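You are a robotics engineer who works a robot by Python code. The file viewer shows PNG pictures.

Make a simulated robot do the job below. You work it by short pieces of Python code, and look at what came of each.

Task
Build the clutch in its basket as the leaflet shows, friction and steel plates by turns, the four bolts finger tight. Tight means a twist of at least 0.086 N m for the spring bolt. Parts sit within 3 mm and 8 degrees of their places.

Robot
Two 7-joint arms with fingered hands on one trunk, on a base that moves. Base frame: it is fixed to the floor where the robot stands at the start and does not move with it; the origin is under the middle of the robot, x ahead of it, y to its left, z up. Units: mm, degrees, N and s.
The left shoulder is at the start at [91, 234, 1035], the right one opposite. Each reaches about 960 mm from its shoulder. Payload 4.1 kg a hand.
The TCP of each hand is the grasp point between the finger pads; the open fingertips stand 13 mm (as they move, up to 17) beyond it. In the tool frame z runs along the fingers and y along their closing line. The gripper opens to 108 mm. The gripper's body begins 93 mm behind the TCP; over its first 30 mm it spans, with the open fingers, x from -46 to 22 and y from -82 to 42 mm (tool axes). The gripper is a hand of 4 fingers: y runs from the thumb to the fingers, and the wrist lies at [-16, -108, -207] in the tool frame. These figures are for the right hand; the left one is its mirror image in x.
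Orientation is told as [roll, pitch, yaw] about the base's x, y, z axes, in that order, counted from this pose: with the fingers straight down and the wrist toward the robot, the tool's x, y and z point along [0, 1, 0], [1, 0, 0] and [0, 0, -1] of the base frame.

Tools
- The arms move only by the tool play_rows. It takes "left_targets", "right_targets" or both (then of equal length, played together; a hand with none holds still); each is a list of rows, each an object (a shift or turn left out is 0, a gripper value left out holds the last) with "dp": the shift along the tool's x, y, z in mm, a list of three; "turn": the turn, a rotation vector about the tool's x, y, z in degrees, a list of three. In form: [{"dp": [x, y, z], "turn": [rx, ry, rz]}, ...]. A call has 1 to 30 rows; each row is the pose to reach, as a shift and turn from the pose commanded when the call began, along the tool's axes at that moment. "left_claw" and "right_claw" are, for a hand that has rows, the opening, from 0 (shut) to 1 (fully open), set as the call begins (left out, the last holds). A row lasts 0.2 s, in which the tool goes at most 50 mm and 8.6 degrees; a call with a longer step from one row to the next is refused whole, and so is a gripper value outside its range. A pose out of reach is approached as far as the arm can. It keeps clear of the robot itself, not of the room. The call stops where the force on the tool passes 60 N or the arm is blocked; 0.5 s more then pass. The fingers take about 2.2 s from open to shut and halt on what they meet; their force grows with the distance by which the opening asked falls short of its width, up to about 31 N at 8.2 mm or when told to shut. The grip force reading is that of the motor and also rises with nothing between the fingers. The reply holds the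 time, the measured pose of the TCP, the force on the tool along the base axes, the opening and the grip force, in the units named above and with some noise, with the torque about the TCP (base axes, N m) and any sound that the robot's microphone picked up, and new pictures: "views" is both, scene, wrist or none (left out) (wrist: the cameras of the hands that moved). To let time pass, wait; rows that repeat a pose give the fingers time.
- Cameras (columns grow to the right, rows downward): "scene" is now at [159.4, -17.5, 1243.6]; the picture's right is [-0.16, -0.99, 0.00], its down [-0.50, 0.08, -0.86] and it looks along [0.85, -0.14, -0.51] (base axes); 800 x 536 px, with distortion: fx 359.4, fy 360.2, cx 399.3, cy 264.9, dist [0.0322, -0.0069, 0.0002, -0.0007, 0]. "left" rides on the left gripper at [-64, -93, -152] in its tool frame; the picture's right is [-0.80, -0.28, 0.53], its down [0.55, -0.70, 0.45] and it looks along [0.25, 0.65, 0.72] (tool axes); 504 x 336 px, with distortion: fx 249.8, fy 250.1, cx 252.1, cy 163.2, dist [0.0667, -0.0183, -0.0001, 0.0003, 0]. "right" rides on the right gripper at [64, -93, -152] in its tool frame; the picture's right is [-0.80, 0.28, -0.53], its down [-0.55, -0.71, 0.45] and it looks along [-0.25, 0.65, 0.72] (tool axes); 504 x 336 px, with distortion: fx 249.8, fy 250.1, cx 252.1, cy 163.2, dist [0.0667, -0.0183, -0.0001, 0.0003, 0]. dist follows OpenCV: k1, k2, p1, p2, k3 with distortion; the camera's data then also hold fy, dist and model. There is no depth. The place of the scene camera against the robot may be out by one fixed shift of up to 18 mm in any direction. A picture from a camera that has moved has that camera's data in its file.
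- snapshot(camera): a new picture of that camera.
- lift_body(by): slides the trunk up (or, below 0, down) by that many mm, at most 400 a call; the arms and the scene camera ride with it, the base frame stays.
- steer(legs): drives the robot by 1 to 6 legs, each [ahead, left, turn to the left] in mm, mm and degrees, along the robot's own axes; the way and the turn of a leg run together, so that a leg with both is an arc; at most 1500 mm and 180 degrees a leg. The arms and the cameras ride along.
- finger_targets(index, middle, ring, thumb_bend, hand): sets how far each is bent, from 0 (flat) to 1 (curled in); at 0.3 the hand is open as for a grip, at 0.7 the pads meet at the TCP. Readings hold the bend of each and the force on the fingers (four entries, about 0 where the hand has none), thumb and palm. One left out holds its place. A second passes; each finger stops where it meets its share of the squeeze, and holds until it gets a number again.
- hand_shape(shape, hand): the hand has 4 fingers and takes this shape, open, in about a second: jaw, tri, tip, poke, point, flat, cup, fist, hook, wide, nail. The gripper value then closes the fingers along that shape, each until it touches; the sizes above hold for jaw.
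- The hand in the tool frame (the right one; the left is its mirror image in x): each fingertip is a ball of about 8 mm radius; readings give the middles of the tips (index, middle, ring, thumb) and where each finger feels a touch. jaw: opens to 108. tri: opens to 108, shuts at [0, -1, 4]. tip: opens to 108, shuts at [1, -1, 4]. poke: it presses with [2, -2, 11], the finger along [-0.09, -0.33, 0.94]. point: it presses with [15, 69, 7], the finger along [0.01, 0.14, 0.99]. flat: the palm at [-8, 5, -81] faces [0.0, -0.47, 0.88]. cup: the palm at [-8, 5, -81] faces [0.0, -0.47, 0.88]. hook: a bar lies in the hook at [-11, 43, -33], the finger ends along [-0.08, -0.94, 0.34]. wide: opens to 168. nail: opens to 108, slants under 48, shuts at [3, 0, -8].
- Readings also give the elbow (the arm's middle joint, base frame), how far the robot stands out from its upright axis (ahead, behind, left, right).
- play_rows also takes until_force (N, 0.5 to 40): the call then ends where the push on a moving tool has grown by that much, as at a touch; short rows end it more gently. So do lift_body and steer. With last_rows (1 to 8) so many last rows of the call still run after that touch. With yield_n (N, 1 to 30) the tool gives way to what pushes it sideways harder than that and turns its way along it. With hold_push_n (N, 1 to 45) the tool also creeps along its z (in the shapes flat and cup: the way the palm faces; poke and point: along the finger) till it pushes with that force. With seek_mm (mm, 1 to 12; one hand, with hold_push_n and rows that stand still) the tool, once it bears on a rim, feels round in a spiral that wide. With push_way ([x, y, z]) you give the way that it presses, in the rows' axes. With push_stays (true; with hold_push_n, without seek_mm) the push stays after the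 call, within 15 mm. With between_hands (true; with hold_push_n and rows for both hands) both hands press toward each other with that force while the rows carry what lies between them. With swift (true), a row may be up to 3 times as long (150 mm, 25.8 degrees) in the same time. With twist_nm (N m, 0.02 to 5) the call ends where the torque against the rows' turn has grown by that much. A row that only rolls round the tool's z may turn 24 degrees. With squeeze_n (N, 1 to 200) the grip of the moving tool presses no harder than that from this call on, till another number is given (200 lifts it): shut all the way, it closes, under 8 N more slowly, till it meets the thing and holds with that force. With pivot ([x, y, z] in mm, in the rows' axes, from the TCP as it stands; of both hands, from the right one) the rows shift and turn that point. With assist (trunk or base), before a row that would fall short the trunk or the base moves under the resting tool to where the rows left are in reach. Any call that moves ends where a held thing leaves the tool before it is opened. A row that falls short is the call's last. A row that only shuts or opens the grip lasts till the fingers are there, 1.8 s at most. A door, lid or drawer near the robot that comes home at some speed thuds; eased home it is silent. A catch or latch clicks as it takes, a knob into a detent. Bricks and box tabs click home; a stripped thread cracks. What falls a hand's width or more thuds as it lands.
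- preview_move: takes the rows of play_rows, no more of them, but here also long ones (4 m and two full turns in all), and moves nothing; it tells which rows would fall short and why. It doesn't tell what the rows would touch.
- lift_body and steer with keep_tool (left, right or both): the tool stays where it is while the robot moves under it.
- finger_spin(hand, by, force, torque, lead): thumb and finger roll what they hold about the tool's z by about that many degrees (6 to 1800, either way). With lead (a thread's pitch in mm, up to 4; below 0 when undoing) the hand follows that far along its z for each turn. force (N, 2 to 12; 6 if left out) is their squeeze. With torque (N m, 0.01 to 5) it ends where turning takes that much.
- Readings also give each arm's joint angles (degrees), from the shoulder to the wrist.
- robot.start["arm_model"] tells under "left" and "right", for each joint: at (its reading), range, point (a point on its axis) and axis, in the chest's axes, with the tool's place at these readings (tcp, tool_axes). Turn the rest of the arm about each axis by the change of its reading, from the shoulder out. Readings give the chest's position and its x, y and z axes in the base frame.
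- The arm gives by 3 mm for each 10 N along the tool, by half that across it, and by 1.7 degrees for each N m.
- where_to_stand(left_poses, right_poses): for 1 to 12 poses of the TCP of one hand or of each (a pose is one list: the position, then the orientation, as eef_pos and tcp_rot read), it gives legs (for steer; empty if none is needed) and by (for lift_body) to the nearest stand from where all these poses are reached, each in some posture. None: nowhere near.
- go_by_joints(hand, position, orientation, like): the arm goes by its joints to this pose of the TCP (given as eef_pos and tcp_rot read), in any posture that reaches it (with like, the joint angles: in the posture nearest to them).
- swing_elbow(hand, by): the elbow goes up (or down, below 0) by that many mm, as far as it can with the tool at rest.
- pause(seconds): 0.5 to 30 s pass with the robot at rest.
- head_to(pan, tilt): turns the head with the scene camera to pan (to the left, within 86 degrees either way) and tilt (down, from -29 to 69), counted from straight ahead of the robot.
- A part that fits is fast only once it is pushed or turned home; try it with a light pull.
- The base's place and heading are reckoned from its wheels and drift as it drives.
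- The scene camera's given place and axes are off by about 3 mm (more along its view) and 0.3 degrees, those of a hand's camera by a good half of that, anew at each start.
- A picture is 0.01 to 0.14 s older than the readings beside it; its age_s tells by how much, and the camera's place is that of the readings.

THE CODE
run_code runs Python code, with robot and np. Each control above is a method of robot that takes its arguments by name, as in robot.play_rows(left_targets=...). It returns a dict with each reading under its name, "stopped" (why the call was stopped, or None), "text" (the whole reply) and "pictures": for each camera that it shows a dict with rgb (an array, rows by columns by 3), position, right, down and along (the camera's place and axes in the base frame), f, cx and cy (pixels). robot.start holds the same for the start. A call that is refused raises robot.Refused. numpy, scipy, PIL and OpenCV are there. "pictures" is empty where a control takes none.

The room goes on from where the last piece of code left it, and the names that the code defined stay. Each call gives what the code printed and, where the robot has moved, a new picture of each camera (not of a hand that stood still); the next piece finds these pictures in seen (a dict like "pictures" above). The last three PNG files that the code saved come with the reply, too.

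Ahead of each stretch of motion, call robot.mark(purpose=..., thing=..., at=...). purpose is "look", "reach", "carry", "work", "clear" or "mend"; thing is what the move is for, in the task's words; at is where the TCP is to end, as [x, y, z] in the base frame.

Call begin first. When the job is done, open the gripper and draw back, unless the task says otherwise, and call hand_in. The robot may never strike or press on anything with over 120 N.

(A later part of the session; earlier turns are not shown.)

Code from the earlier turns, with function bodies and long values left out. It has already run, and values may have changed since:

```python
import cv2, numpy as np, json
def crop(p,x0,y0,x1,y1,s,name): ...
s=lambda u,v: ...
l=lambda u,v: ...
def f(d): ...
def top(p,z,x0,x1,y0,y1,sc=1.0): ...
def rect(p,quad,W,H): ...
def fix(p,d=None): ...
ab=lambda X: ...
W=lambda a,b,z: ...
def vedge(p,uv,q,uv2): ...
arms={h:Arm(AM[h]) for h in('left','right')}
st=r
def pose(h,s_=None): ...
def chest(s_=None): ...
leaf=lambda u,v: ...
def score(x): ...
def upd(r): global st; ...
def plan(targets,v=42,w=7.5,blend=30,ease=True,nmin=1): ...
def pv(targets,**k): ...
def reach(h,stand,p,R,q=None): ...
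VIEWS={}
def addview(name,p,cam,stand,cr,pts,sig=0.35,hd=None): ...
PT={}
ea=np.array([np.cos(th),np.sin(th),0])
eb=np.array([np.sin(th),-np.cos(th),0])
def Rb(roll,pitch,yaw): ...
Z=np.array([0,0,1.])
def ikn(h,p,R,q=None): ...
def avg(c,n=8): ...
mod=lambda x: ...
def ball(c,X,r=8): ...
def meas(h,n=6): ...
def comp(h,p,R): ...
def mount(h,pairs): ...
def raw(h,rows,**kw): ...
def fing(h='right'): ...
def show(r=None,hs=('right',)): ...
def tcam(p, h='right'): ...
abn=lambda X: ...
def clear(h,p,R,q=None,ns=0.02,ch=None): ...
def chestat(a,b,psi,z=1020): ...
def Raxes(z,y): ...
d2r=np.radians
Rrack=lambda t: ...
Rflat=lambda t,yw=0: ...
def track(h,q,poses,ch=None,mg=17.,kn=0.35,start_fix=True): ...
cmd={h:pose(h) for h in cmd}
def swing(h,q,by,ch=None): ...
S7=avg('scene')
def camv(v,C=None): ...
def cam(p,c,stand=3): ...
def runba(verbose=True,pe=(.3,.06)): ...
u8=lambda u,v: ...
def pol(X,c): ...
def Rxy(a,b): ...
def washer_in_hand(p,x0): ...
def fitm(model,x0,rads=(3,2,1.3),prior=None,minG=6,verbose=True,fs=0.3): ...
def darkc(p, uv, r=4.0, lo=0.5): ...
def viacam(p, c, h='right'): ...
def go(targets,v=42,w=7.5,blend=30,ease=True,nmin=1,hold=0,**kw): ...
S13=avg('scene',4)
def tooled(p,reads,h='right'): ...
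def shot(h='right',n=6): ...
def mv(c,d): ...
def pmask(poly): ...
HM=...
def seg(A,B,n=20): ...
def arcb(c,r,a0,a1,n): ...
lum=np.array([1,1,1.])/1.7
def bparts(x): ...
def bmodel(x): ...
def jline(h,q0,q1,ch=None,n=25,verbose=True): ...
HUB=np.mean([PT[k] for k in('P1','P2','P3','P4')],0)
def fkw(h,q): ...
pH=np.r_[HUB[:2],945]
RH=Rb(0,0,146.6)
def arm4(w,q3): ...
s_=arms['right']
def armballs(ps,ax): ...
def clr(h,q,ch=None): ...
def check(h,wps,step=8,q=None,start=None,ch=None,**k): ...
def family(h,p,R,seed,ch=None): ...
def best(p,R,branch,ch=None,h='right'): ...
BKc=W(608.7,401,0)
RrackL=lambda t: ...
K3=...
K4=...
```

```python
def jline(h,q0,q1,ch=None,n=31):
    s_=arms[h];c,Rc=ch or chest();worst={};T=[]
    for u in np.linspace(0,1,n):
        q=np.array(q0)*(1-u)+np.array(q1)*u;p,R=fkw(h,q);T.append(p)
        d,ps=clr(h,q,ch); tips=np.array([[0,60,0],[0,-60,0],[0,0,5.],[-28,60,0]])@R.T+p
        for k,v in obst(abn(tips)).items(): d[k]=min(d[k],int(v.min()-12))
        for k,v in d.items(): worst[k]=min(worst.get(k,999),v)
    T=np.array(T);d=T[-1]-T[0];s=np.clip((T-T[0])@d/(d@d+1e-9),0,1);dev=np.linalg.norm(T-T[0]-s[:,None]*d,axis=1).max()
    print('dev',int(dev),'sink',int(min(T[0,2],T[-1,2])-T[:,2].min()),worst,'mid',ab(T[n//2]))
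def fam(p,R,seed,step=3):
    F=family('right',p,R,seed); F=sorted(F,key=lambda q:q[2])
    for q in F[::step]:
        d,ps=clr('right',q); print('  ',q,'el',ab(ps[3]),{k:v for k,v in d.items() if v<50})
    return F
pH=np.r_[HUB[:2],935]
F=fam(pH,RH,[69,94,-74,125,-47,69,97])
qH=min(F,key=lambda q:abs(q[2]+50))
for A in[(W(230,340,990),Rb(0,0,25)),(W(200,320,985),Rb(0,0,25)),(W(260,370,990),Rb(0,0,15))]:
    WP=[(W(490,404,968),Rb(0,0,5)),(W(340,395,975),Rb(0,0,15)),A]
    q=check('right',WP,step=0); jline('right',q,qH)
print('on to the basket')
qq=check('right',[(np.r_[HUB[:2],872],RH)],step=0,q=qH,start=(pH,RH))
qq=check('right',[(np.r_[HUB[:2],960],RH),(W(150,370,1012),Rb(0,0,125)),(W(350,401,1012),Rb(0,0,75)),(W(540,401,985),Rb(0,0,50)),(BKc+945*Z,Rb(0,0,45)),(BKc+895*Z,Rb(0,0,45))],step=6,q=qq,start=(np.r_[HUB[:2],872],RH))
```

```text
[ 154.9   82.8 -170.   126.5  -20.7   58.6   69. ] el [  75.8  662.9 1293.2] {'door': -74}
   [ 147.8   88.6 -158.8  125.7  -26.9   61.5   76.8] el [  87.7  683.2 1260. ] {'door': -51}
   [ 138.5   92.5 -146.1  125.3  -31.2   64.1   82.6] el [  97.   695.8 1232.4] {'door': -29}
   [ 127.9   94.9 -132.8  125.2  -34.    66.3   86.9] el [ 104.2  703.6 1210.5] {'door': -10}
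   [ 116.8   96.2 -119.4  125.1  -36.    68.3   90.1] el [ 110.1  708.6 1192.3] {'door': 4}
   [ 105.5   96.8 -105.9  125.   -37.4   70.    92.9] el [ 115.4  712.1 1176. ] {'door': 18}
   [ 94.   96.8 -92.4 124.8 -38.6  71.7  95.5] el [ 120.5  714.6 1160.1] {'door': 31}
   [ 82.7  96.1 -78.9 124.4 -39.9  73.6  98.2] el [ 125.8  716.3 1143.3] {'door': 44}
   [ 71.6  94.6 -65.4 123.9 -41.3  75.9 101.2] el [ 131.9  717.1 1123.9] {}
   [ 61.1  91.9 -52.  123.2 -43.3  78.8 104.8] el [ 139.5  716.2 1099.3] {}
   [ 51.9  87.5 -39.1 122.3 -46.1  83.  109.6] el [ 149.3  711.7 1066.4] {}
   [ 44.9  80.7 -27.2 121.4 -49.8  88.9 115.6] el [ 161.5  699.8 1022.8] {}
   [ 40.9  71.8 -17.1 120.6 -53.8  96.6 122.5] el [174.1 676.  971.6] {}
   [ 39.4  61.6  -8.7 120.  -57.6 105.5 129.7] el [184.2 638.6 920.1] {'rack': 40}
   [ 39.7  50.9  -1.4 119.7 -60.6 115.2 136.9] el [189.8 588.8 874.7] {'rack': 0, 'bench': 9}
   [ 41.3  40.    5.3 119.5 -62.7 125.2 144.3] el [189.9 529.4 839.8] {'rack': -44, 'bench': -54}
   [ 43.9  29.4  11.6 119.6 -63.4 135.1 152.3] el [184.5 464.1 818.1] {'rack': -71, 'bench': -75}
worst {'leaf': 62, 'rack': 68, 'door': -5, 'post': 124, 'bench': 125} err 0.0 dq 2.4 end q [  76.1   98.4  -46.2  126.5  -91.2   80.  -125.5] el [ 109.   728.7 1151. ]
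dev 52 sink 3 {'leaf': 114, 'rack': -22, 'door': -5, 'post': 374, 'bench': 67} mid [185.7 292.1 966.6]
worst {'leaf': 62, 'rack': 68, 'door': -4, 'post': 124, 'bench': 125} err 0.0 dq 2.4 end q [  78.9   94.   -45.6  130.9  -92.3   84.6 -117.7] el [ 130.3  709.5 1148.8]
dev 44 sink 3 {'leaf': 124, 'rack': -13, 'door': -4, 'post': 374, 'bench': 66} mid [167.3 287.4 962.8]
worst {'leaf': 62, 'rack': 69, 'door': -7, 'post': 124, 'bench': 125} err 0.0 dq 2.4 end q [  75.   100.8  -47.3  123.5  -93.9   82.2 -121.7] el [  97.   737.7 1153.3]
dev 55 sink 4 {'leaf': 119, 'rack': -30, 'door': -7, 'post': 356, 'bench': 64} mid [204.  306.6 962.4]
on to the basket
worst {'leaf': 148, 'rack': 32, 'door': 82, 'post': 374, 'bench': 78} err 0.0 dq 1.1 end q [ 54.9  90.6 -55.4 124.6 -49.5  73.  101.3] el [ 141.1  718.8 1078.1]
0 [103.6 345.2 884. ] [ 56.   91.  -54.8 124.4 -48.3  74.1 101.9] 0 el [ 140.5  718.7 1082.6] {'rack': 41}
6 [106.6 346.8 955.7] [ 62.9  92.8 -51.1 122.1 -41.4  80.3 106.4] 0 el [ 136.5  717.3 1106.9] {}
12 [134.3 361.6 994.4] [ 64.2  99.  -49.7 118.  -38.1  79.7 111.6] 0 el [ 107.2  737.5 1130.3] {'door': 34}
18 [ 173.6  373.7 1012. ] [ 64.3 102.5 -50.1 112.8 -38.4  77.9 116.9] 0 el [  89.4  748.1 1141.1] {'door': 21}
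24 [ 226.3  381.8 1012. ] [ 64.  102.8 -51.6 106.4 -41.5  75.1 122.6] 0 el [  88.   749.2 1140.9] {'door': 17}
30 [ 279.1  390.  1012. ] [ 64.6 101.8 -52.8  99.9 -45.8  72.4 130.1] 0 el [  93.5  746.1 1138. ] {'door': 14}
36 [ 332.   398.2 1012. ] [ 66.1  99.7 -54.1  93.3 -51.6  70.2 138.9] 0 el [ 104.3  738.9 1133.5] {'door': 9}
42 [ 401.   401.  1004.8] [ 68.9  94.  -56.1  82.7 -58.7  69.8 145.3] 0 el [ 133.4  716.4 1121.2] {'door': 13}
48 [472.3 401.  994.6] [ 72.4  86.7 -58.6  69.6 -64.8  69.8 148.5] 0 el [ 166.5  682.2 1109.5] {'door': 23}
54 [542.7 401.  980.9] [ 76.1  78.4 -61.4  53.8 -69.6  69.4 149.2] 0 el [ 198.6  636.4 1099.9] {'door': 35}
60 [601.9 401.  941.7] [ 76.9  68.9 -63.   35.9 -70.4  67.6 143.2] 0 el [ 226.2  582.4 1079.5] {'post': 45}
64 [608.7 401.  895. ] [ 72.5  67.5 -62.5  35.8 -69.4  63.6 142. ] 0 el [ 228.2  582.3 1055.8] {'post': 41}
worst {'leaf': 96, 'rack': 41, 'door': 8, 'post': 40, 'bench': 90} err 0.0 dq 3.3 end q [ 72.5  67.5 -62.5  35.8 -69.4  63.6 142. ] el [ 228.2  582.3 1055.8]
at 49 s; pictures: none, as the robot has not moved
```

```python
def drawarm(Simg,q,name):
    cs_=cam(Simg,'scene'); c,Rc=chest();p,R,ps,ax=arms['right'].fk(q);p=Rc@p+c;R=Rc@R;ps=ps@Rc.T+c;ax=ax@Rc.T;hb,hr=handballs('right');B,br=armballs(ps,ax)
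    cur=[ball(cs_,X,r_) for X,r_ in zip(np.r_[hb@R.T+p,B[3:]],np.r_[hr,br[3:]])]+[seg(W(-100,597,1234),W(650,597,1234),60),seg(W(368,250,1086),W(773,250,1086),30),seg(W(368,99,824),W(368,250,1086),30)]
    overlay(cs_,cur,box=(200,0,760,300),s=3,name=name)
drawarm(S13,st['right_joint angles'],'a.png'); drawarm(S7,[82.5,63.8,-56.3,134.5,-108.7,84.8,-107.6],'b.png')
```

```text
at 49 s; pictures: a.png, b.png
```

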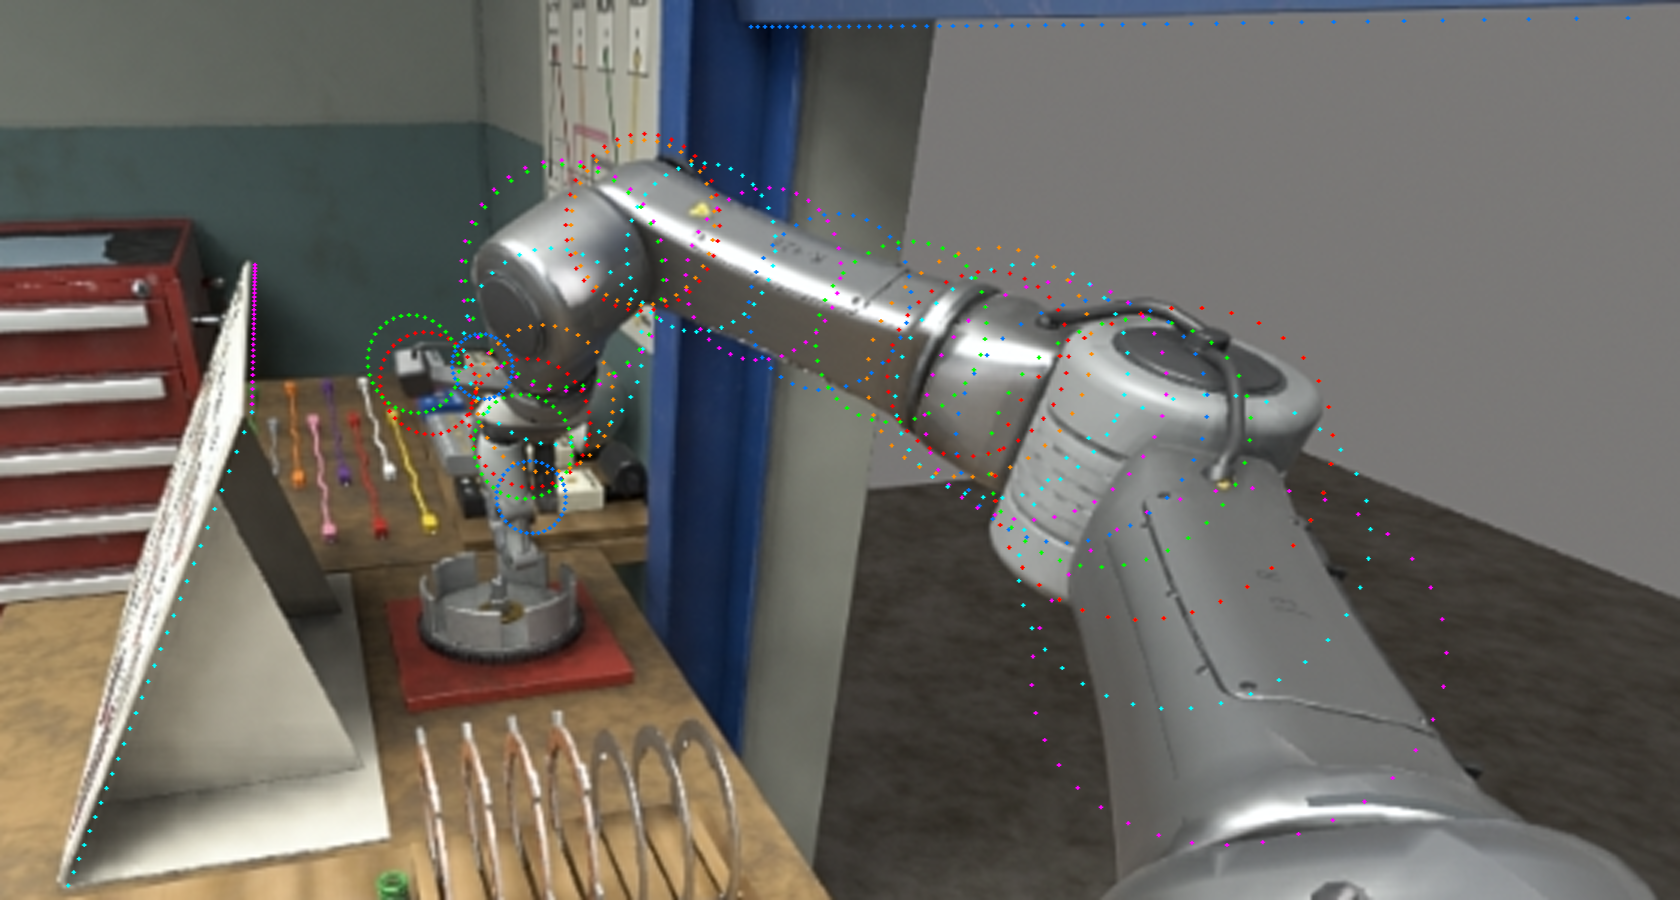

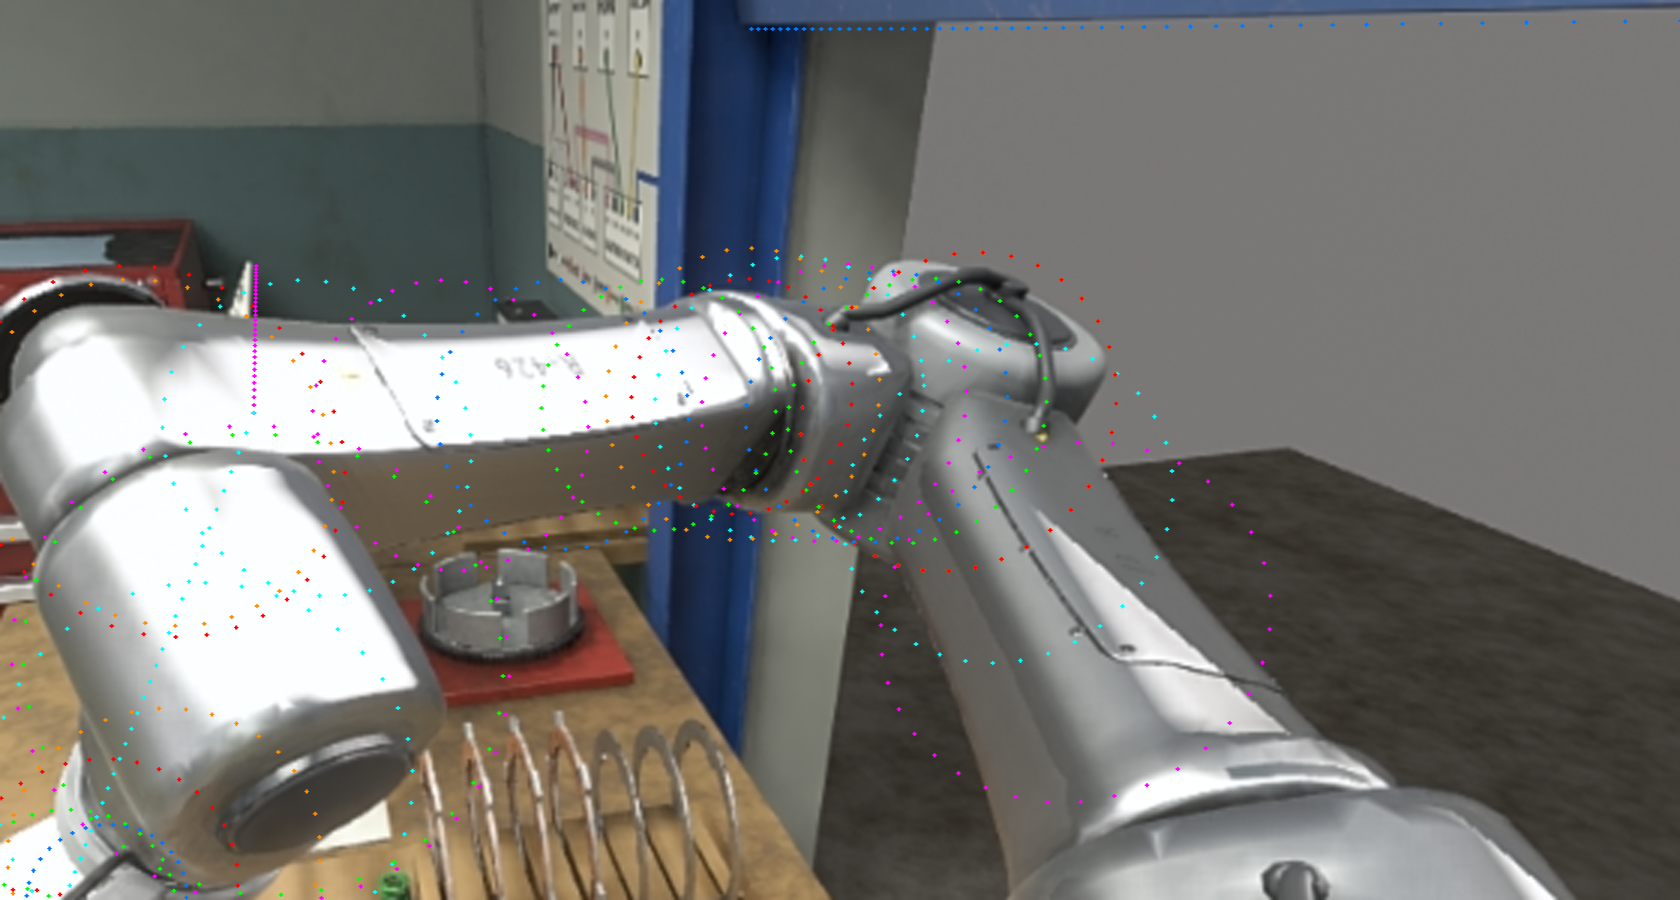

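```python
def armballs(ps,ax):
    w5=ps[5]-ax[5]*((ps[5]-ps[4])@ax[5]); t=np.linspace(0,1,6)[:,None]
    return np.r_[ps[1]+t*(ps[3]-ps[1]),ps[3]+t*(ps[4]-ps[3]),ps[4]+t*(w5-ps[4]),[w5,ps[5]]],np.r_[[58,56,52,50,50],66,66,58,50,44,43,42,[42,36,34,34,34,38],38,54]
qH=min(F,key=lambda q:abs(q[2]+46)); print(qH)
for A in[(W(170,300,985),Rb(0,0,40)),(W(150,300,975),Rb(0,0,40)),(W(150,280,990),Rb(0,0,40))]:
    WP=[(W(490,402,962),Rb(0,0,8)),(W(330,385,968),Rb(0,0,25)),(W(210,330,972),Rb(0,0,38)),A]
    q=check('right',WP,step=0)
    for zz in(935,960):
        qH=min(family('right',np.r_[HUB[:2],zz],RH,[69,94,-74,125,-47,69,97]),key=lambda q:abs(q[2]+46)); jline('right',q,qH)
```

```text
[ 57.8  90.7 -47.6 122.9 -44.2  80.  106.3]
worst {'leaf': 62, 'rack': 62, 'door': 9, 'post': 124, 'bench': 124} err 0.0 dq 2.5 end q [  77.4   93.7  -43.7  132.5  -87.5   77.7 -128.9] el [ 131.5  709.5 1145.9]
dev 42 sink 2 {'leaf': 137, 'rack': 0, 'door': 9, 'post': 381, 'bench': 71} mid [151.7 271.5 971.5]
dev 42 sink 4 {'leaf': 137, 'rack': 3, 'door': 9, 'post': 381, 'bench': 86} mid [151.3 271.5 983.4]
worst {'leaf': 62, 'rack': 62, 'door': 11, 'post': 124, 'bench': 124} err 0.0 dq 2.5 end q [  77.5   93.3  -43.   136.3  -88.1   78.2 -124.7] el [ 133.2  707.8 1145.7]
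dev 37 sink 2 {'leaf': 153, 'rack': 6, 'door': 11, 'post': 381, 'bench': 69} mid [140.4 273.1 967. ]
dev 37 sink 5 {'leaf': 154, 'rack': 8, 'door': 11, 'post': 381, 'bench': 84} mid [140.3 273.1 978.7]
worst {'leaf': 62, 'rack': 62, 'door': 8, 'post': 124, 'bench': 124} err 0.0 dq 2.5 end q [  81.5   87.9  -43.5  133.9  -88.3   82.8 -122.3] el [ 157.1  680.4 1146. ]
dev 33 sink 1 {'leaf': 149, 'rack': 7, 'door': 9, 'post': 381, 'bench': 72} mid [140.  264.5 972.3]
dev 32 sink 4 {'leaf': 149, 'rack': 20, 'door': 9, 'post': 381, 'bench': 88} mid [139.6 264.7 984. ]
at 49 s; pictures: none, as the robot has not moved
```

```python
def jline(h,q0,q1,ch=None,n=31,op=15):
    s_=arms[h];c,Rc=ch or chest();worst={};T=[]
    for u in np.linspace(0,1,n):
        q=np.array(q0)*(1-u)+np.array(q1)*u;p,R=fkw(h,q);T.append(p)
        d,ps=clr(h,q,ch); tips=np.array([[0,op,0],[0,-op,0],[0,0,5.],[0,op+22,-35],[0,-op-22,-35],[-28,op+20,-45]])@R.T+p
        for k,v in obst(abn(tips)).items(): d[k]=min(d[k],int(v.min()-13))
        for k,v in d.items(): worst[k]=min(worst.get(k,999),v)
    T=np.array(T);d=T[-1]-T[0];s=np.clip((T-T[0])@d/(d@d+1e-9),0,1);dev=np.linalg.norm(T-T[0]-s[:,None]*d,axis=1).max()
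    print('dev',int(dev),'sink',int(min(T[0,2],T[-1,2])-T[:,2].min()),worst,'mid',ab(T[n//2]))
A=(W(140,280,990),Rb(0,0,42)); WP=[(W(490,402,962),Rb(0,0,8)),(W(330,385,968),Rb(0,0,25)),(W(210,325,975),Rb(0,0,38)),A]
pH=np.r_[HUB[:2],960]; qH=min(family('right',pH,RH,[69,94,-74,125,-47,69,97]),key=lambda q:abs(q[2]+40))
q=swing('right',st['right_joint angles'],-45); print(q); q=check('right',WP,step=0,q=q); jline('right',q,qH)
robot.mark(purpose='reach',thing='hub',at=np.r_[HUB[:2],872].round().tolist())
upd(robot.swing_elbow(hand='right',by=-45)); show()
q=check('right',WP,step=0)
```

```text
[  61.8   70.3  -34.    64.4 -121.3   77.8 -149.7]
worst {'leaf': 62, 'rack': 62, 'door': 34, 'post': 124, 'bench': 124} err 0.0 dq 2.4 end q [  68.5   79.1  -24.2  134.4  -89.9   94.1 -122.7] el [ 188.3  655.7 1092.6]
dev 31 sink 4 {'leaf': 154, 'rack': 50, 'door': 50, 'post': 380, 'bench': 108} mid [129.4 265.3 983.6]
t 50.5 stopped None base [296.1, -261.2, 52.0] chest z 1019.2
  right [1171.4, -6.2, 908.8] [-0.1, 0.2, 24.1] ab [578.7 408.8 908.8] F [0.0, 0.1, -0.6] Fm None M [0.01, 0.0, 0.0] w 7.3 0.0 ff [0.1, 0.1, 0.1, 0.1, 0.0, 0.0]
    tips [[2.7, 13.1, -6.7], [-9.2, -3.9, -51.4], [-27.0, -8.3, -59.7], [0.6, -13.3, -8.1]] touch None q [63.4, 71.3, -37.5, 64.1, -119.2, 76.7, -149.2] el [ 212.   624.  1037.8]
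worst {'leaf': 62, 'rack': 60, 'door': 31, 'post': 125, 'bench': 123} err 0.0 dq 2.4 end q [  70.3   80.9  -26.6  134.3  -89.1   92.1 -122.9] el [ 180.8  661.1 1099.4]
at 51 s; pictures: scene
```

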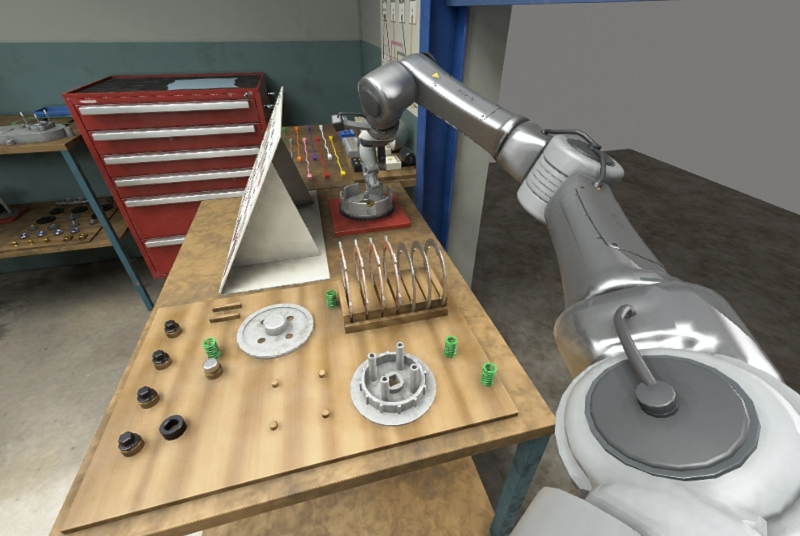

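```python
show(go({'right':WP},v=42))
R14=shot()
jline('right',st['right_joint angles'],qH)
def byjoints(p,R,like,h='right'):
    r=upd(robot.go_by_joints(hand=h,position=[float(x) for x in p],orientation=[float(x) for x in rpyof(R)],like=[float(x) for x in like])); cmd[h]=(np.array(p,float),R); return r
show(byjoints(pH,RH,qH))
R15=shot(); crop(R15,0,0,504,336,3,'a.png'); crop(R14,0,0,504,336,3,'b.png');
```

```text
t 54.4 stopped None base [296.1, -261.2, 52.0] chest z 1025.6
  right [715.5, -66.8, 990.1] [-0.1, -0.2, 66.2] ab [137.5 278.7 990.1] F [0.0, -0.1, 0.4] Fm None M [0.01, 0.03, 0.0] w 7.3 0.0 ff [0.0, 0.0, 0.0, 0.0, 0.0, 0.1]
    tips [[2.7, 13.1, -6.7], [-9.2, -3.9, -51.4], [-27.0, -8.3, -59.7], [0.6, -13.3, -8.1]] touch None q [68.7, 80.1, -25.4, 135.4, -90.3, 92.5, -122.2] el [ 181.6  658.9 1097.1]
  ["right joints allow a turn about the tool's z of: [320.0, -40.0]"]
dev 31 sink 4 {'leaf': 154, 'rack': 53, 'door': 46, 'post': 382, 'bench': 110} mid [126.9 263.1 984.3]
t 58.7 stopped None base [296.1, -261.2, 52.0] chest z 1022.7
  right [711.5, -141.8, 960.0] [0.2, 0.0, 170.6] ab [103.4 345.6 960. ] F [-1.0, -0.6, -0.3] Fm None M [-0.03, -0.03, 0.0] w 7.3 0.0 ff [0.1, 0.0, 0.0, 0.1, 0.0, 0.0]
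    tips [[2.7, 13.1, -6.7], [-9.2, -3.9, -51.4], [-27.0, -8.3, -59.7], [0.6, -13.3, -8.1]] touch None q [57.1, 89.8, -41.8, 121.8, -42.6, 83.7, 109.4] el [ 144.4  713.1 1088.8]
at 59 s; pictures: scene, right, a.png, b.png
```

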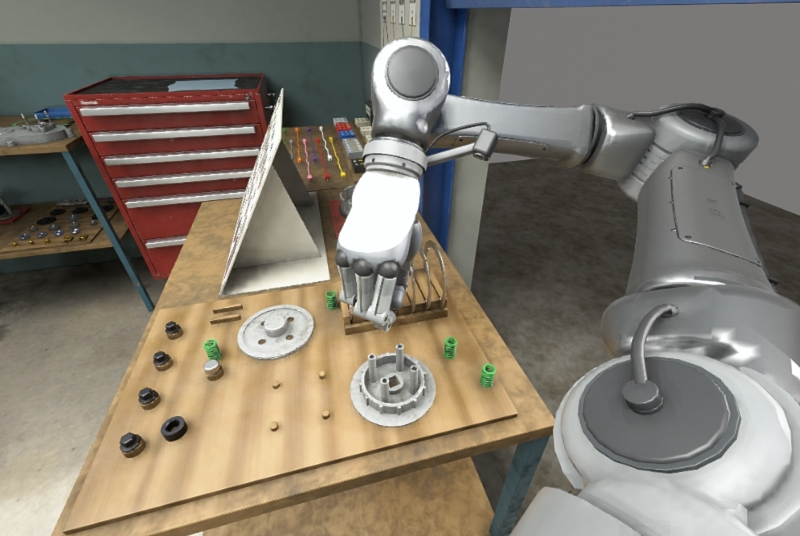

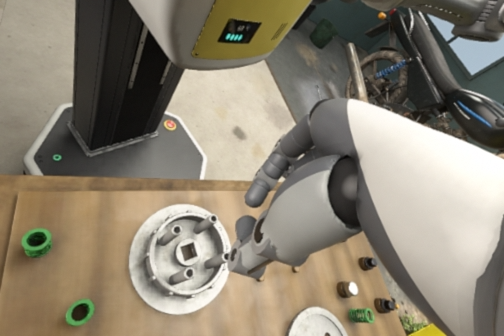

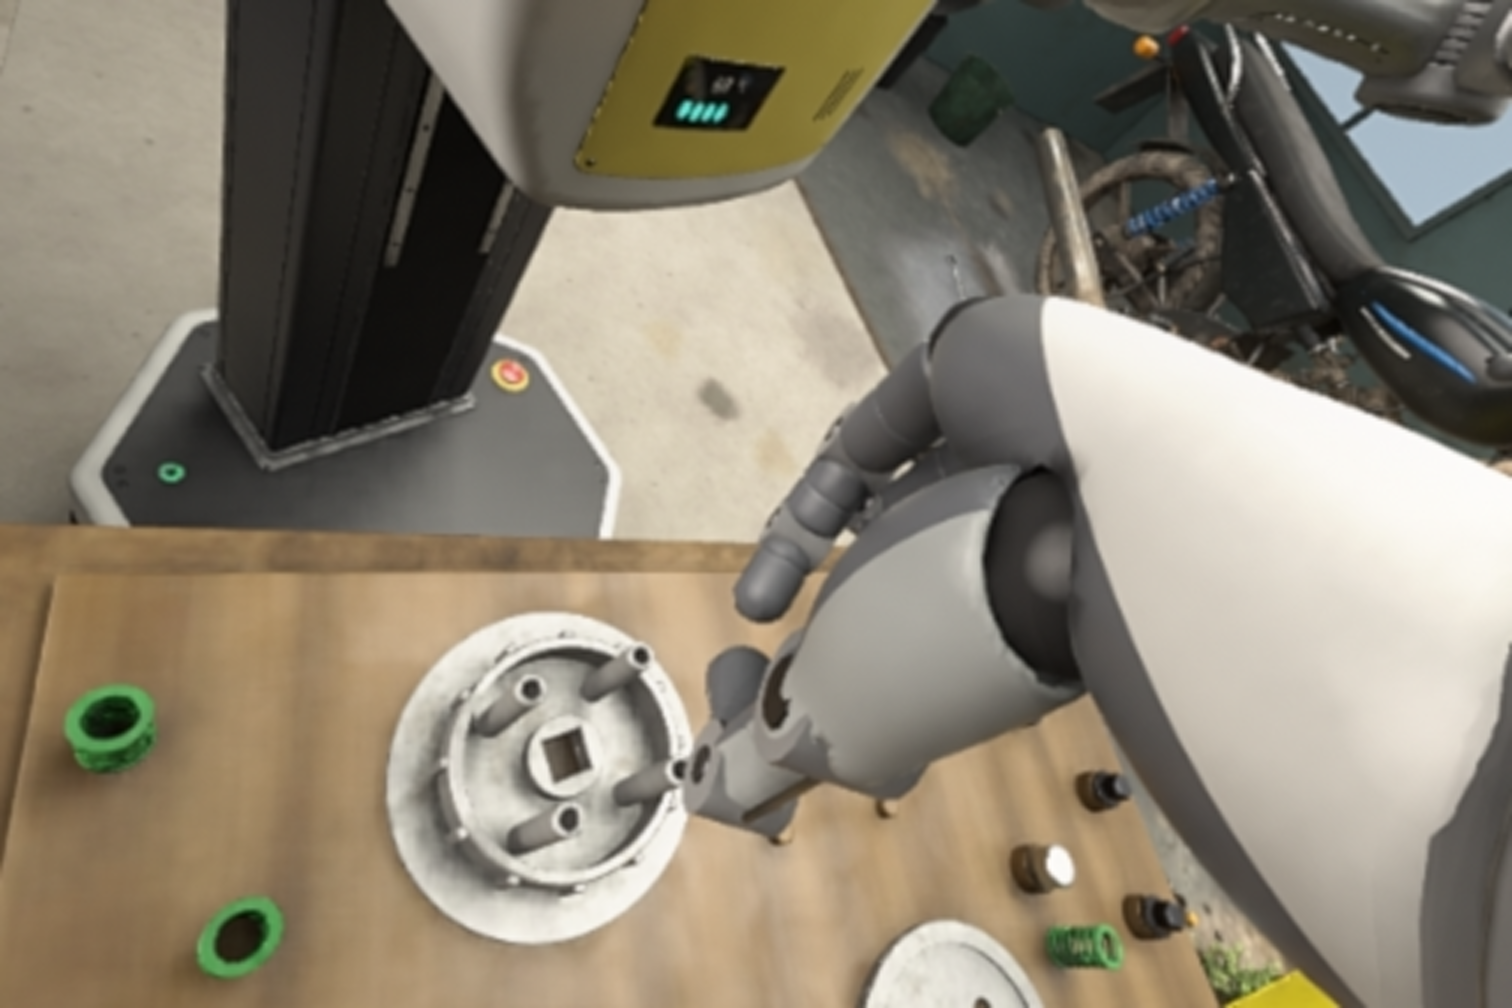

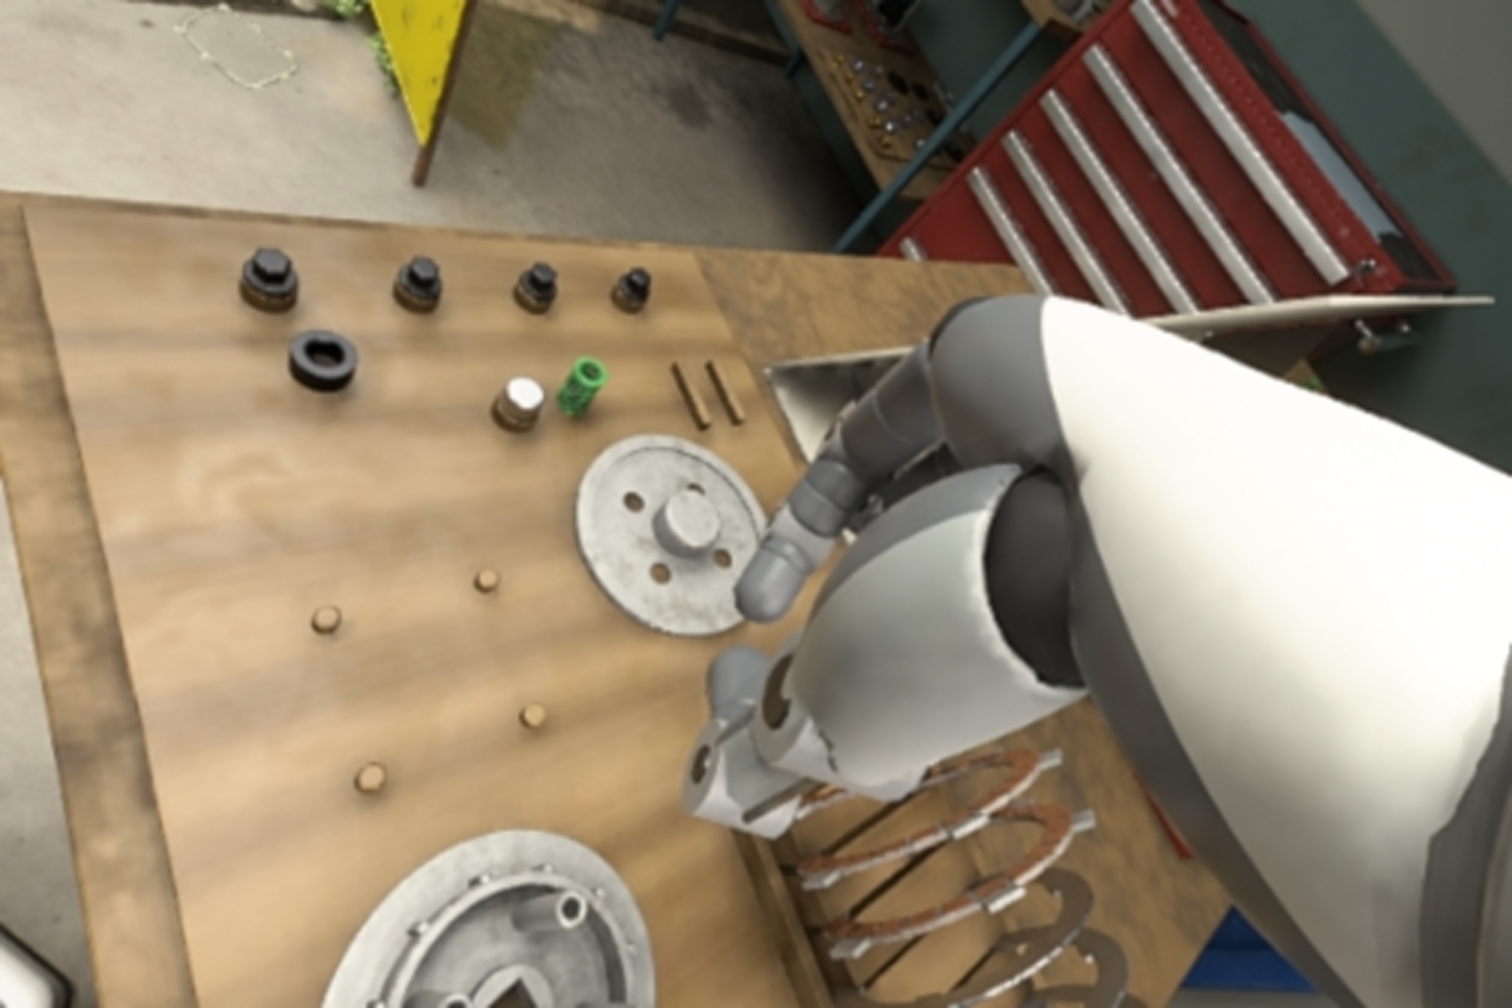

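```python
def uncal(c,h='right'):
    q=dict(c['raw']); q['position']=np.array(q['position'])+c['tp']-viacam(c['raw'],None,h)[0]; return q
for n,rd in dict(R3=(718.7,-45.6,1059.9),R4=(607.3,21.3,880.8),R6=(619.5,6.8,865.7),R7=(661.8,31.1,899.6),R8=(1153.5,-11.1,930.4),Rr=(543.1,-244.2,1078.0)).items():
    VIEWS[n]['p']=uncal(tooled(VIEWS[n]['p'],[rd]))
print({k:(proj(R15,PT[k])[0]*3+1).round().tolist() for k in('P1','P2','P3','P4','sC','sD','push','sA','b2','b3','pA','pB','cNR')})
addview('R14',uncal(R14),'right',3,(0,0,3),dict(b1=(269,262),b2=(422,268),b3=(542,273),b4=(639,275),nut=(323,352),push=(524,396),sA=(589,373),pA=(486,579),pB=(533,715),pC=(326,619),pD=(371,777),knob=(692,516),hNL=(632,501),hNR=(660,573),hFR=(722,558),cNL=(23,206),cFL=(694,252),P1=(571,908)),0.45,52)
addview('R15',uncal(R15),'right',3,(0,0,3),dict(P4=(637,656),P2=(567,820),P3=(530,690),P1=(679,770),sD=(110,716),sC=(241,937),push=(1057,866),sA=(1106,946),cNR=(54,575)),0.45,52)
sd=runba(pe=(.65,.05))
for k in PT: print(k,PT[k],ab(PT[k]),sd[k])
crop(R15,120,195,245,320,10,'a.png');
```

```text
{'P1': [685.0, 768.0], 'P2': [576.0, 815.0], 'P3': [539.0, 685.0], 'P4': [647.0, 656.0], 'sC': [243.0, 945.0], 'sD': [120.0, 717.0], 'push': [1061.0, 864.0], 'sA': [1110.0, 944.0], 'b2': [1124.0, 785.0], 'b3': [1175.0, 913.0], 'pA': [893.0, 806.0], 'pB': [787.0, 830.0], 'cNR': [77.0, 569.0]}
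right [1.25, -2.22, -1.0, -0.02, 0.09, 0.04]
left [0.5, 0.18, -1.19, -0.02, 0.03, 0.04]
scene [0.02, 2.37, -11.22, 0.1, 0.08, 0.15]
shift [1.16, 1.08, -8.25]
d1 [-5.75, -0.78, 0.62]
d2 [-0.78, 0.35, 0.08]
sd right [0.55, 0.6, 0.74, 0.08, 0.08, 0.07]
R3 rms 0.25 [0.31, 0.07, -0.32, 0.01, -0.0, -0.02] []
S3 rms 0.22 [-0.1, 0.77, 0.22, 0.02, -0.02, -0.0] []
S rms 0.34 [0.7, -0.47, -0.34, 0.02, 0.05, -0.01] [('knob', [-0.5, -1.1])]
L rms 0.28 [0.14, 0.05, -0.12, -0.0, 0.0, 0.01] []
Rr rms 0.41 [-0.34, -0.88, -0.2, 0.02, -0.01, 0.01] [('redNR', [-0.1, 1.7]), ('sA', [-0.1, 1.1])]
R4 rms 0.62 [-0.08, -0.13, 0.34, -0.01, -0.0, 0.03] [('cNL', [-0.1, -2.1]), ('nut', [-0.1, 1.7]), ('shaft', [0.3, 1.0])]
R6 rms 0.5 [0.25, 0.47, 0.14, 0.01, -0.01, -0.06] [('cFL', [-1.5, -0.5])]
S5 rms 0.33 [-0.14, -0.17, 0.17, 0.01, -0.02, -0.02] []
R7 rms 0.21 [-0.32, 0.96, -0.36, -0.02, 0.0, 0.01] []
S7 rms 0.42 [-0.4, -0.29, -0.42, -0.01, -0.0, 0.04] [('b1', [-1.1, 0.2]), ('cFL', [1.3, -0.2]), ('knob', [0.3, 1.7])]
R8 rms 0.17 [-0.1, -0.18, -0.15, 0.0, -0.0, 0.0] []
S4 rms 0.37 [0.0, 0.44, 0.15, -0.04, -0.0, -0.0] []
R14 rms 0.34 [0.42, -0.46, 0.47, -0.01, 0.01, 0.02] []
R15 rms 0.28 [0.18, -0.31, -0.01, -0.0, 0.02, 0.02] []
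P1 [ 717.6 -114.6  879.2] [120.  323.3 879.2] [0.5 0.5 0.6]
P2 [ 741.  -146.8  879.5] [128.3 362.2 879.5] [0.5 0.5 0.7]
P3 [ 708.9 -170.2  879.5] [ 89.5 370.5 879.5] [0.6 0.6 0.7]
P4 [ 686.  -138.   878.9] [ 81.6 331.7 878.9] [0.5 0.5 0.6]
b1 [586.8 128.1 852.2] [ 99.2  48.3 852.2] [0.6 0.7 0.7]
b2 [640.9 152.6 852.5] [158.6  48.  852.5] [0.7 0.7 0.7]
b3 [695.1 176.9 852.7] [218.   47.8 852.7] [0.7 0.8 0.7]
b4 [749.4 201.4 852.4] [277.6  47.5 852.4] [0.8 0.9 0.8]
cFL [798.1 265.9 830.1] [348.3   8.4 830.1] [1.  1.  0.6]
cNL [507.8 136.  828.7] [ 30.2   9.  828.7] [0.7 0.8 0.6]
cNR [ 703.5 -301.1  828.9] [ 31.3 487.9 828.9] [0.6 0.7 0.6]
hFL [791.6  78.7 836. ] [266.3 176.7 836. ] [1.2 0.8 1.9]
hFR [806.4  41.9 835.2] [264.8 216.4 835.2] [2.1 1.3 2.3]
hNL [755.7  64.3 834.4] [227.6 175.3 834.4] [0.8 0.7 1.1]
hNR [770.6  27.4 834.7] [226.1 215.1 834.7] [0.8 0.6 1. ]
knob [780.3  52.8 850.4] [245.4 195.8 850.4] [0.9 0.7 1. ]
nut [612.1  96.9 842.4] [109.7  87.2 842.4] [0.6 0.6 0.7]
pA [689.2  10.2 835.8] [144.8 197.7 835.8] [0.6 0.6 0.8]
pB [713.7 -44.8 836.2] [144.8 257.9 836.2] [0.6 0.5 0.8]
pC [634.6 -14.3 835.5] [ 85.  197.8 835.5] [0.6 0.5 0.7]
pD [659.4 -69.  834.8] [ 85.4 257.9 834.8] [0.5 0.5 0.7]
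push [692.6  99.  851.1] [184.1 118.  851.1] [0.6 0.6 0.7]
redNL [1080.6   55.4  834.3] [520.8 315.6 834.3] [1.  0.8 1.3]
redNR [1154.  -100.8  833.4] [524.3 488.1 833.4] [15.1  1.6  8.1]
sA [721.  117.3 857.8] [217.4 112.8 857.8] [0.6 0.6 0.7]
sB [849.3 -12.9 860.2] [281.6 283.9 860.2] [1.1 0.6 0.9]
sC [ 781.1 -212.5  858.8] [138.2 438.5 858.8] [0.6 0.6 0.8]
sD [ 741.5 -263.8  859. ] [ 81.2 469.3 859. ] [0.6 0.7 0.8]
washer [609.1  22.5 832. ] [ 76.6 153.9 832. ] [0.6 0.6 0.4]
shaft [1194.9   13.5  882.1] [608.2 400.4 882.1] [1.7 0.8 1.6]
at 59 s; pictures: a.png
```

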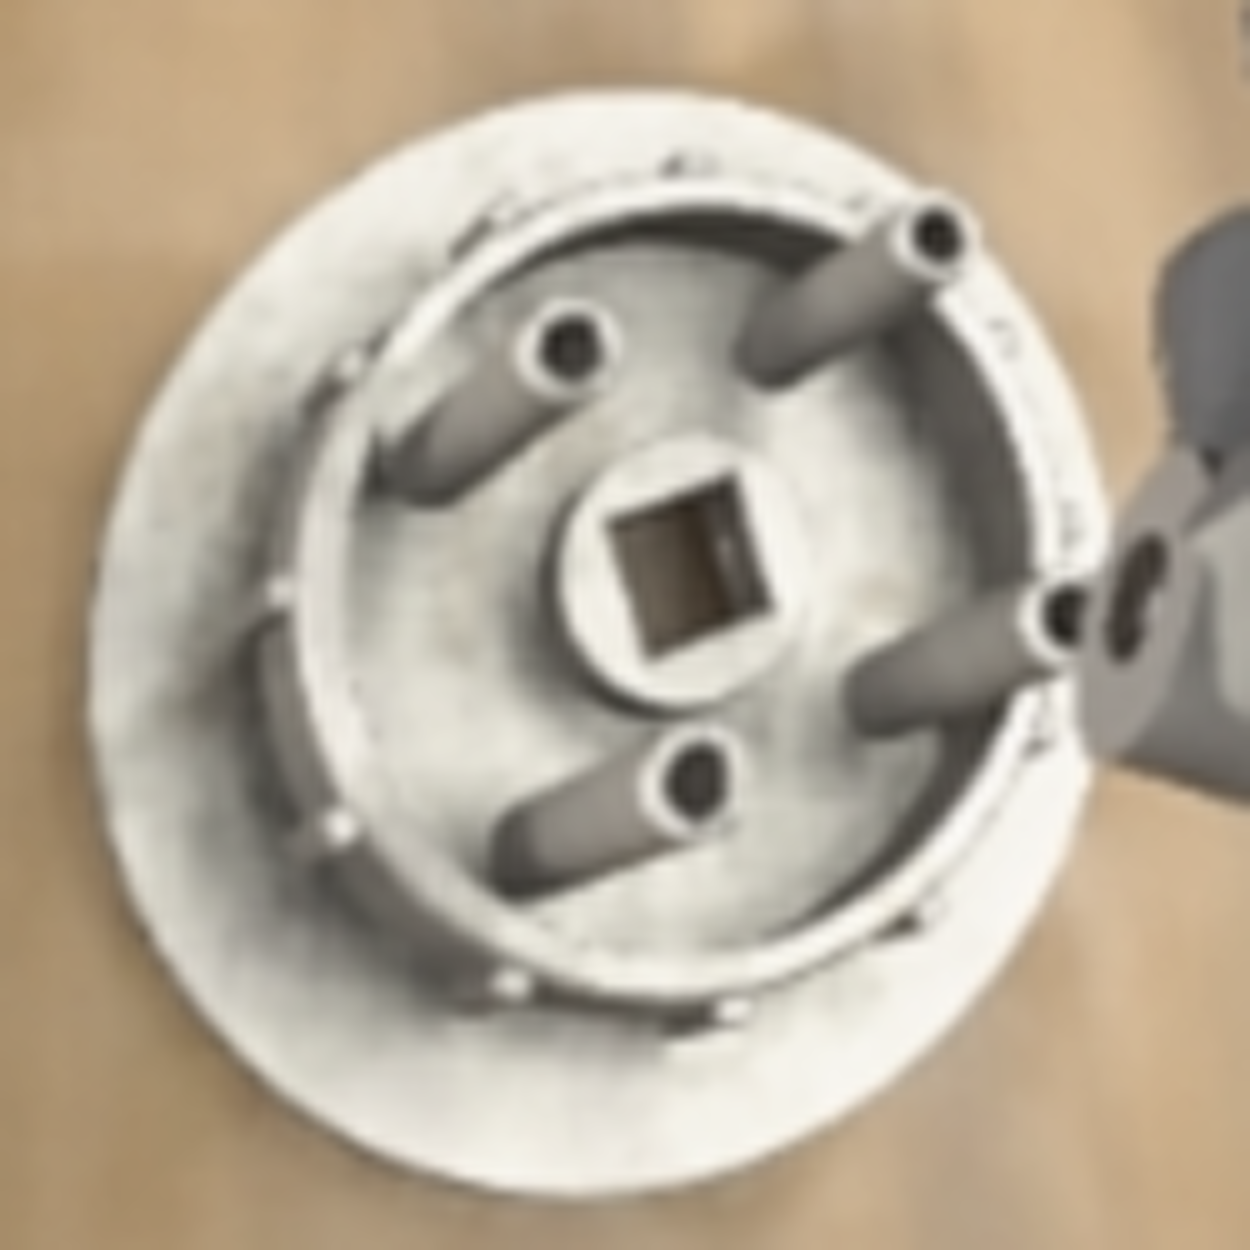

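```python
def recal(c,h='right'):
    q=cam(uncal(c,h),h); q['tp']=c['tp'];q['tR']=c['tR'];q['raw']=c['raw']; return q
R15=recal(R15); R14=recal(R14)
u15=lambda u,v:un(u,v,120,195,10)
HUB=np.mean([PT[k] for k in('P1','P2','P3','P4')],0)
tops=[onz(R15,*darkc(R15,u15(*q),4),879.3) for q in[(935,235),(697,778),(570,345)]]; print([pol(t,HUB) for t in tops],[pol(PT[k],HUB) for k in('P4','P2','P3','P1')],ab(HUB))
hc=(tops[0]+tops[1])/2; print('centre',ab(hc))
xf=fitm(lambda y:[(R15,circ(np.r_[hc[:2],y[0]],y[1],90),-lum,HM)],[832,55],rads=(3,2,1.2))
xd=fitm(lambda y:[(R15,circ(np.r_[hc[:2],y[0]],y[1],90),lum,HM),(R15,circ(np.r_[hc[:2],y[0]],y[2],90),-lum,HM)],[848,35,38],rads=(2.5,1.5,1.2))
for z in(842,844,846):
    sq=[onz(R15,*u15(*q),z) for q in[(606,516),(738,472),(778,610),(648,663)]]; print(z,ab(np.mean(sq,0)),[pol(t,np.mean(sq,0)) for t in sq])
print('ribs',[pol(onz(R15,*u15(*q),xd[0]),hc) for q in[(280,590),(341,826),(511,985),(733,1010),(925,912),(350,365),(503,208),(700,163),(1005,335),(1072,520)]])
overlay(R15,[circ(np.r_[hc[:2],xf[0]],xf[1]),circ(np.r_[hc[:2],xd[0]],xd[1]),circ(np.r_[hc[:2],xd[0]],xd[2])]+[circ(t,4.7,16) for t in tops],s=8,name='a.png');
```

```text
[(28.0, 146.9), (28.0, 327.4), (28.0, 236.9)] [(27.8, 146.8), (28.0, 326.9), (28.1, 236.9), (28.1, 57.3)] [104.8 346.9 879.3]
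centre [104.9 346.8 879.3]
fit [824.99, 55.9] sd [0.72, 0.17] n [28] med 0.33
fit [849.24, 34.77, 37.09] sd [0.29, 0.17, 0.09] n [40, 85] med 0.2
842 [104.7 346.4 842. ] [(10.8, 235.9), (10.7, 146.5), (10.6, 56.2), (10.7, 327.6)]
844 [105.  347.1 844. ] [(10.7, 235.9), (10.6, 146.5), (10.5, 56.2), (10.6, 327.6)]
846 [105.3 347.9 846. ] [(10.7, 235.9), (10.5, 146.5), (10.5, 56.2), (10.6, 327.6)]
ribs [(42.4, 267.1), (42.2, 297.2), (42.3, 327.0), (42.1, 357.0), (42.0, 26.4), (42.0, 237.3), (42.5, 207.1), (41.8, 176.3), (42.1, 117.7), (42.3, 87.4)]
at 59 s; pictures: a.png
```

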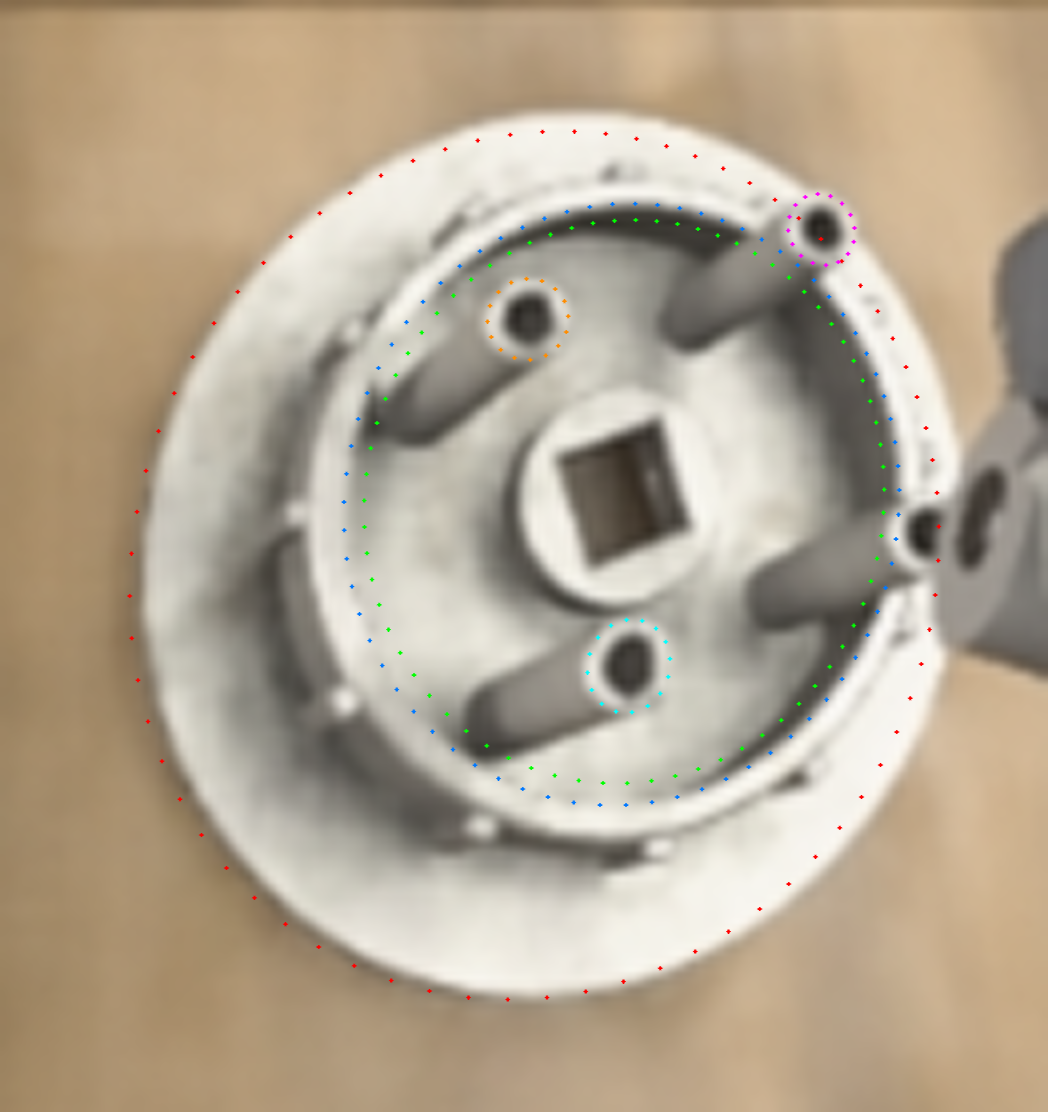

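```python
xf=fitm(lambda y:[(R15,circ(np.r_[hc[:2],y[0]],y[1],90),lum,HM)],[832,55],rads=(3,2,1.2))
r=upd(robot.hand_shape(shape='tri',hand='right')); print(r['right_fingertips'])
RH=Rb(0,0,146.9); pg=np.r_[hc[:2],874]+RH@np.array([1.3,0,0])
show(go({'right':[(pg,RH)]},v=28,right_claw=0.80))
R16=shot(); crop(R16,130,120,330,336,6,'a.png');
```

```text
fit [833.59, 55.68] sd [0.32, 0.07] n [71] med 0.1
[[8.8, 56.5, 4.6], [-9.9, 53.4, 3.5], [-27.0, -8.3, -59.7], [-7.3, -56.4, 2.9]]
t 61.1 stopped None base [296.1, -261.2, 52.0] chest z 1022.7
  right [713.2, -142.7, 872.4] [0.1, -0.1, 170.7] ab [104.5 347.1 872.4] F [-0.7, 0.1, 0.2] Fm None M [0.0, 0.0, 0.0] w 87.3 0.1 ff [0.1, 0.0, 0.1, 0.0, 0.0, 0.0]
    tips [[10.1, 50.4, 5.1], [-9.8, 51.2, 3.8], [-27.0, -8.3, -59.7], [-5.4, -50.6, 2.5]] touch None q [47.2, 88.9, -45.6, 124.3, -51.0, 76.2, 103.3] el [ 137.6  721.  1057.4]
  ["right joints allow a turn about the tool's z of: [70.0, -170.0]"]
at 61 s; pictures: scene, right, a.png
```

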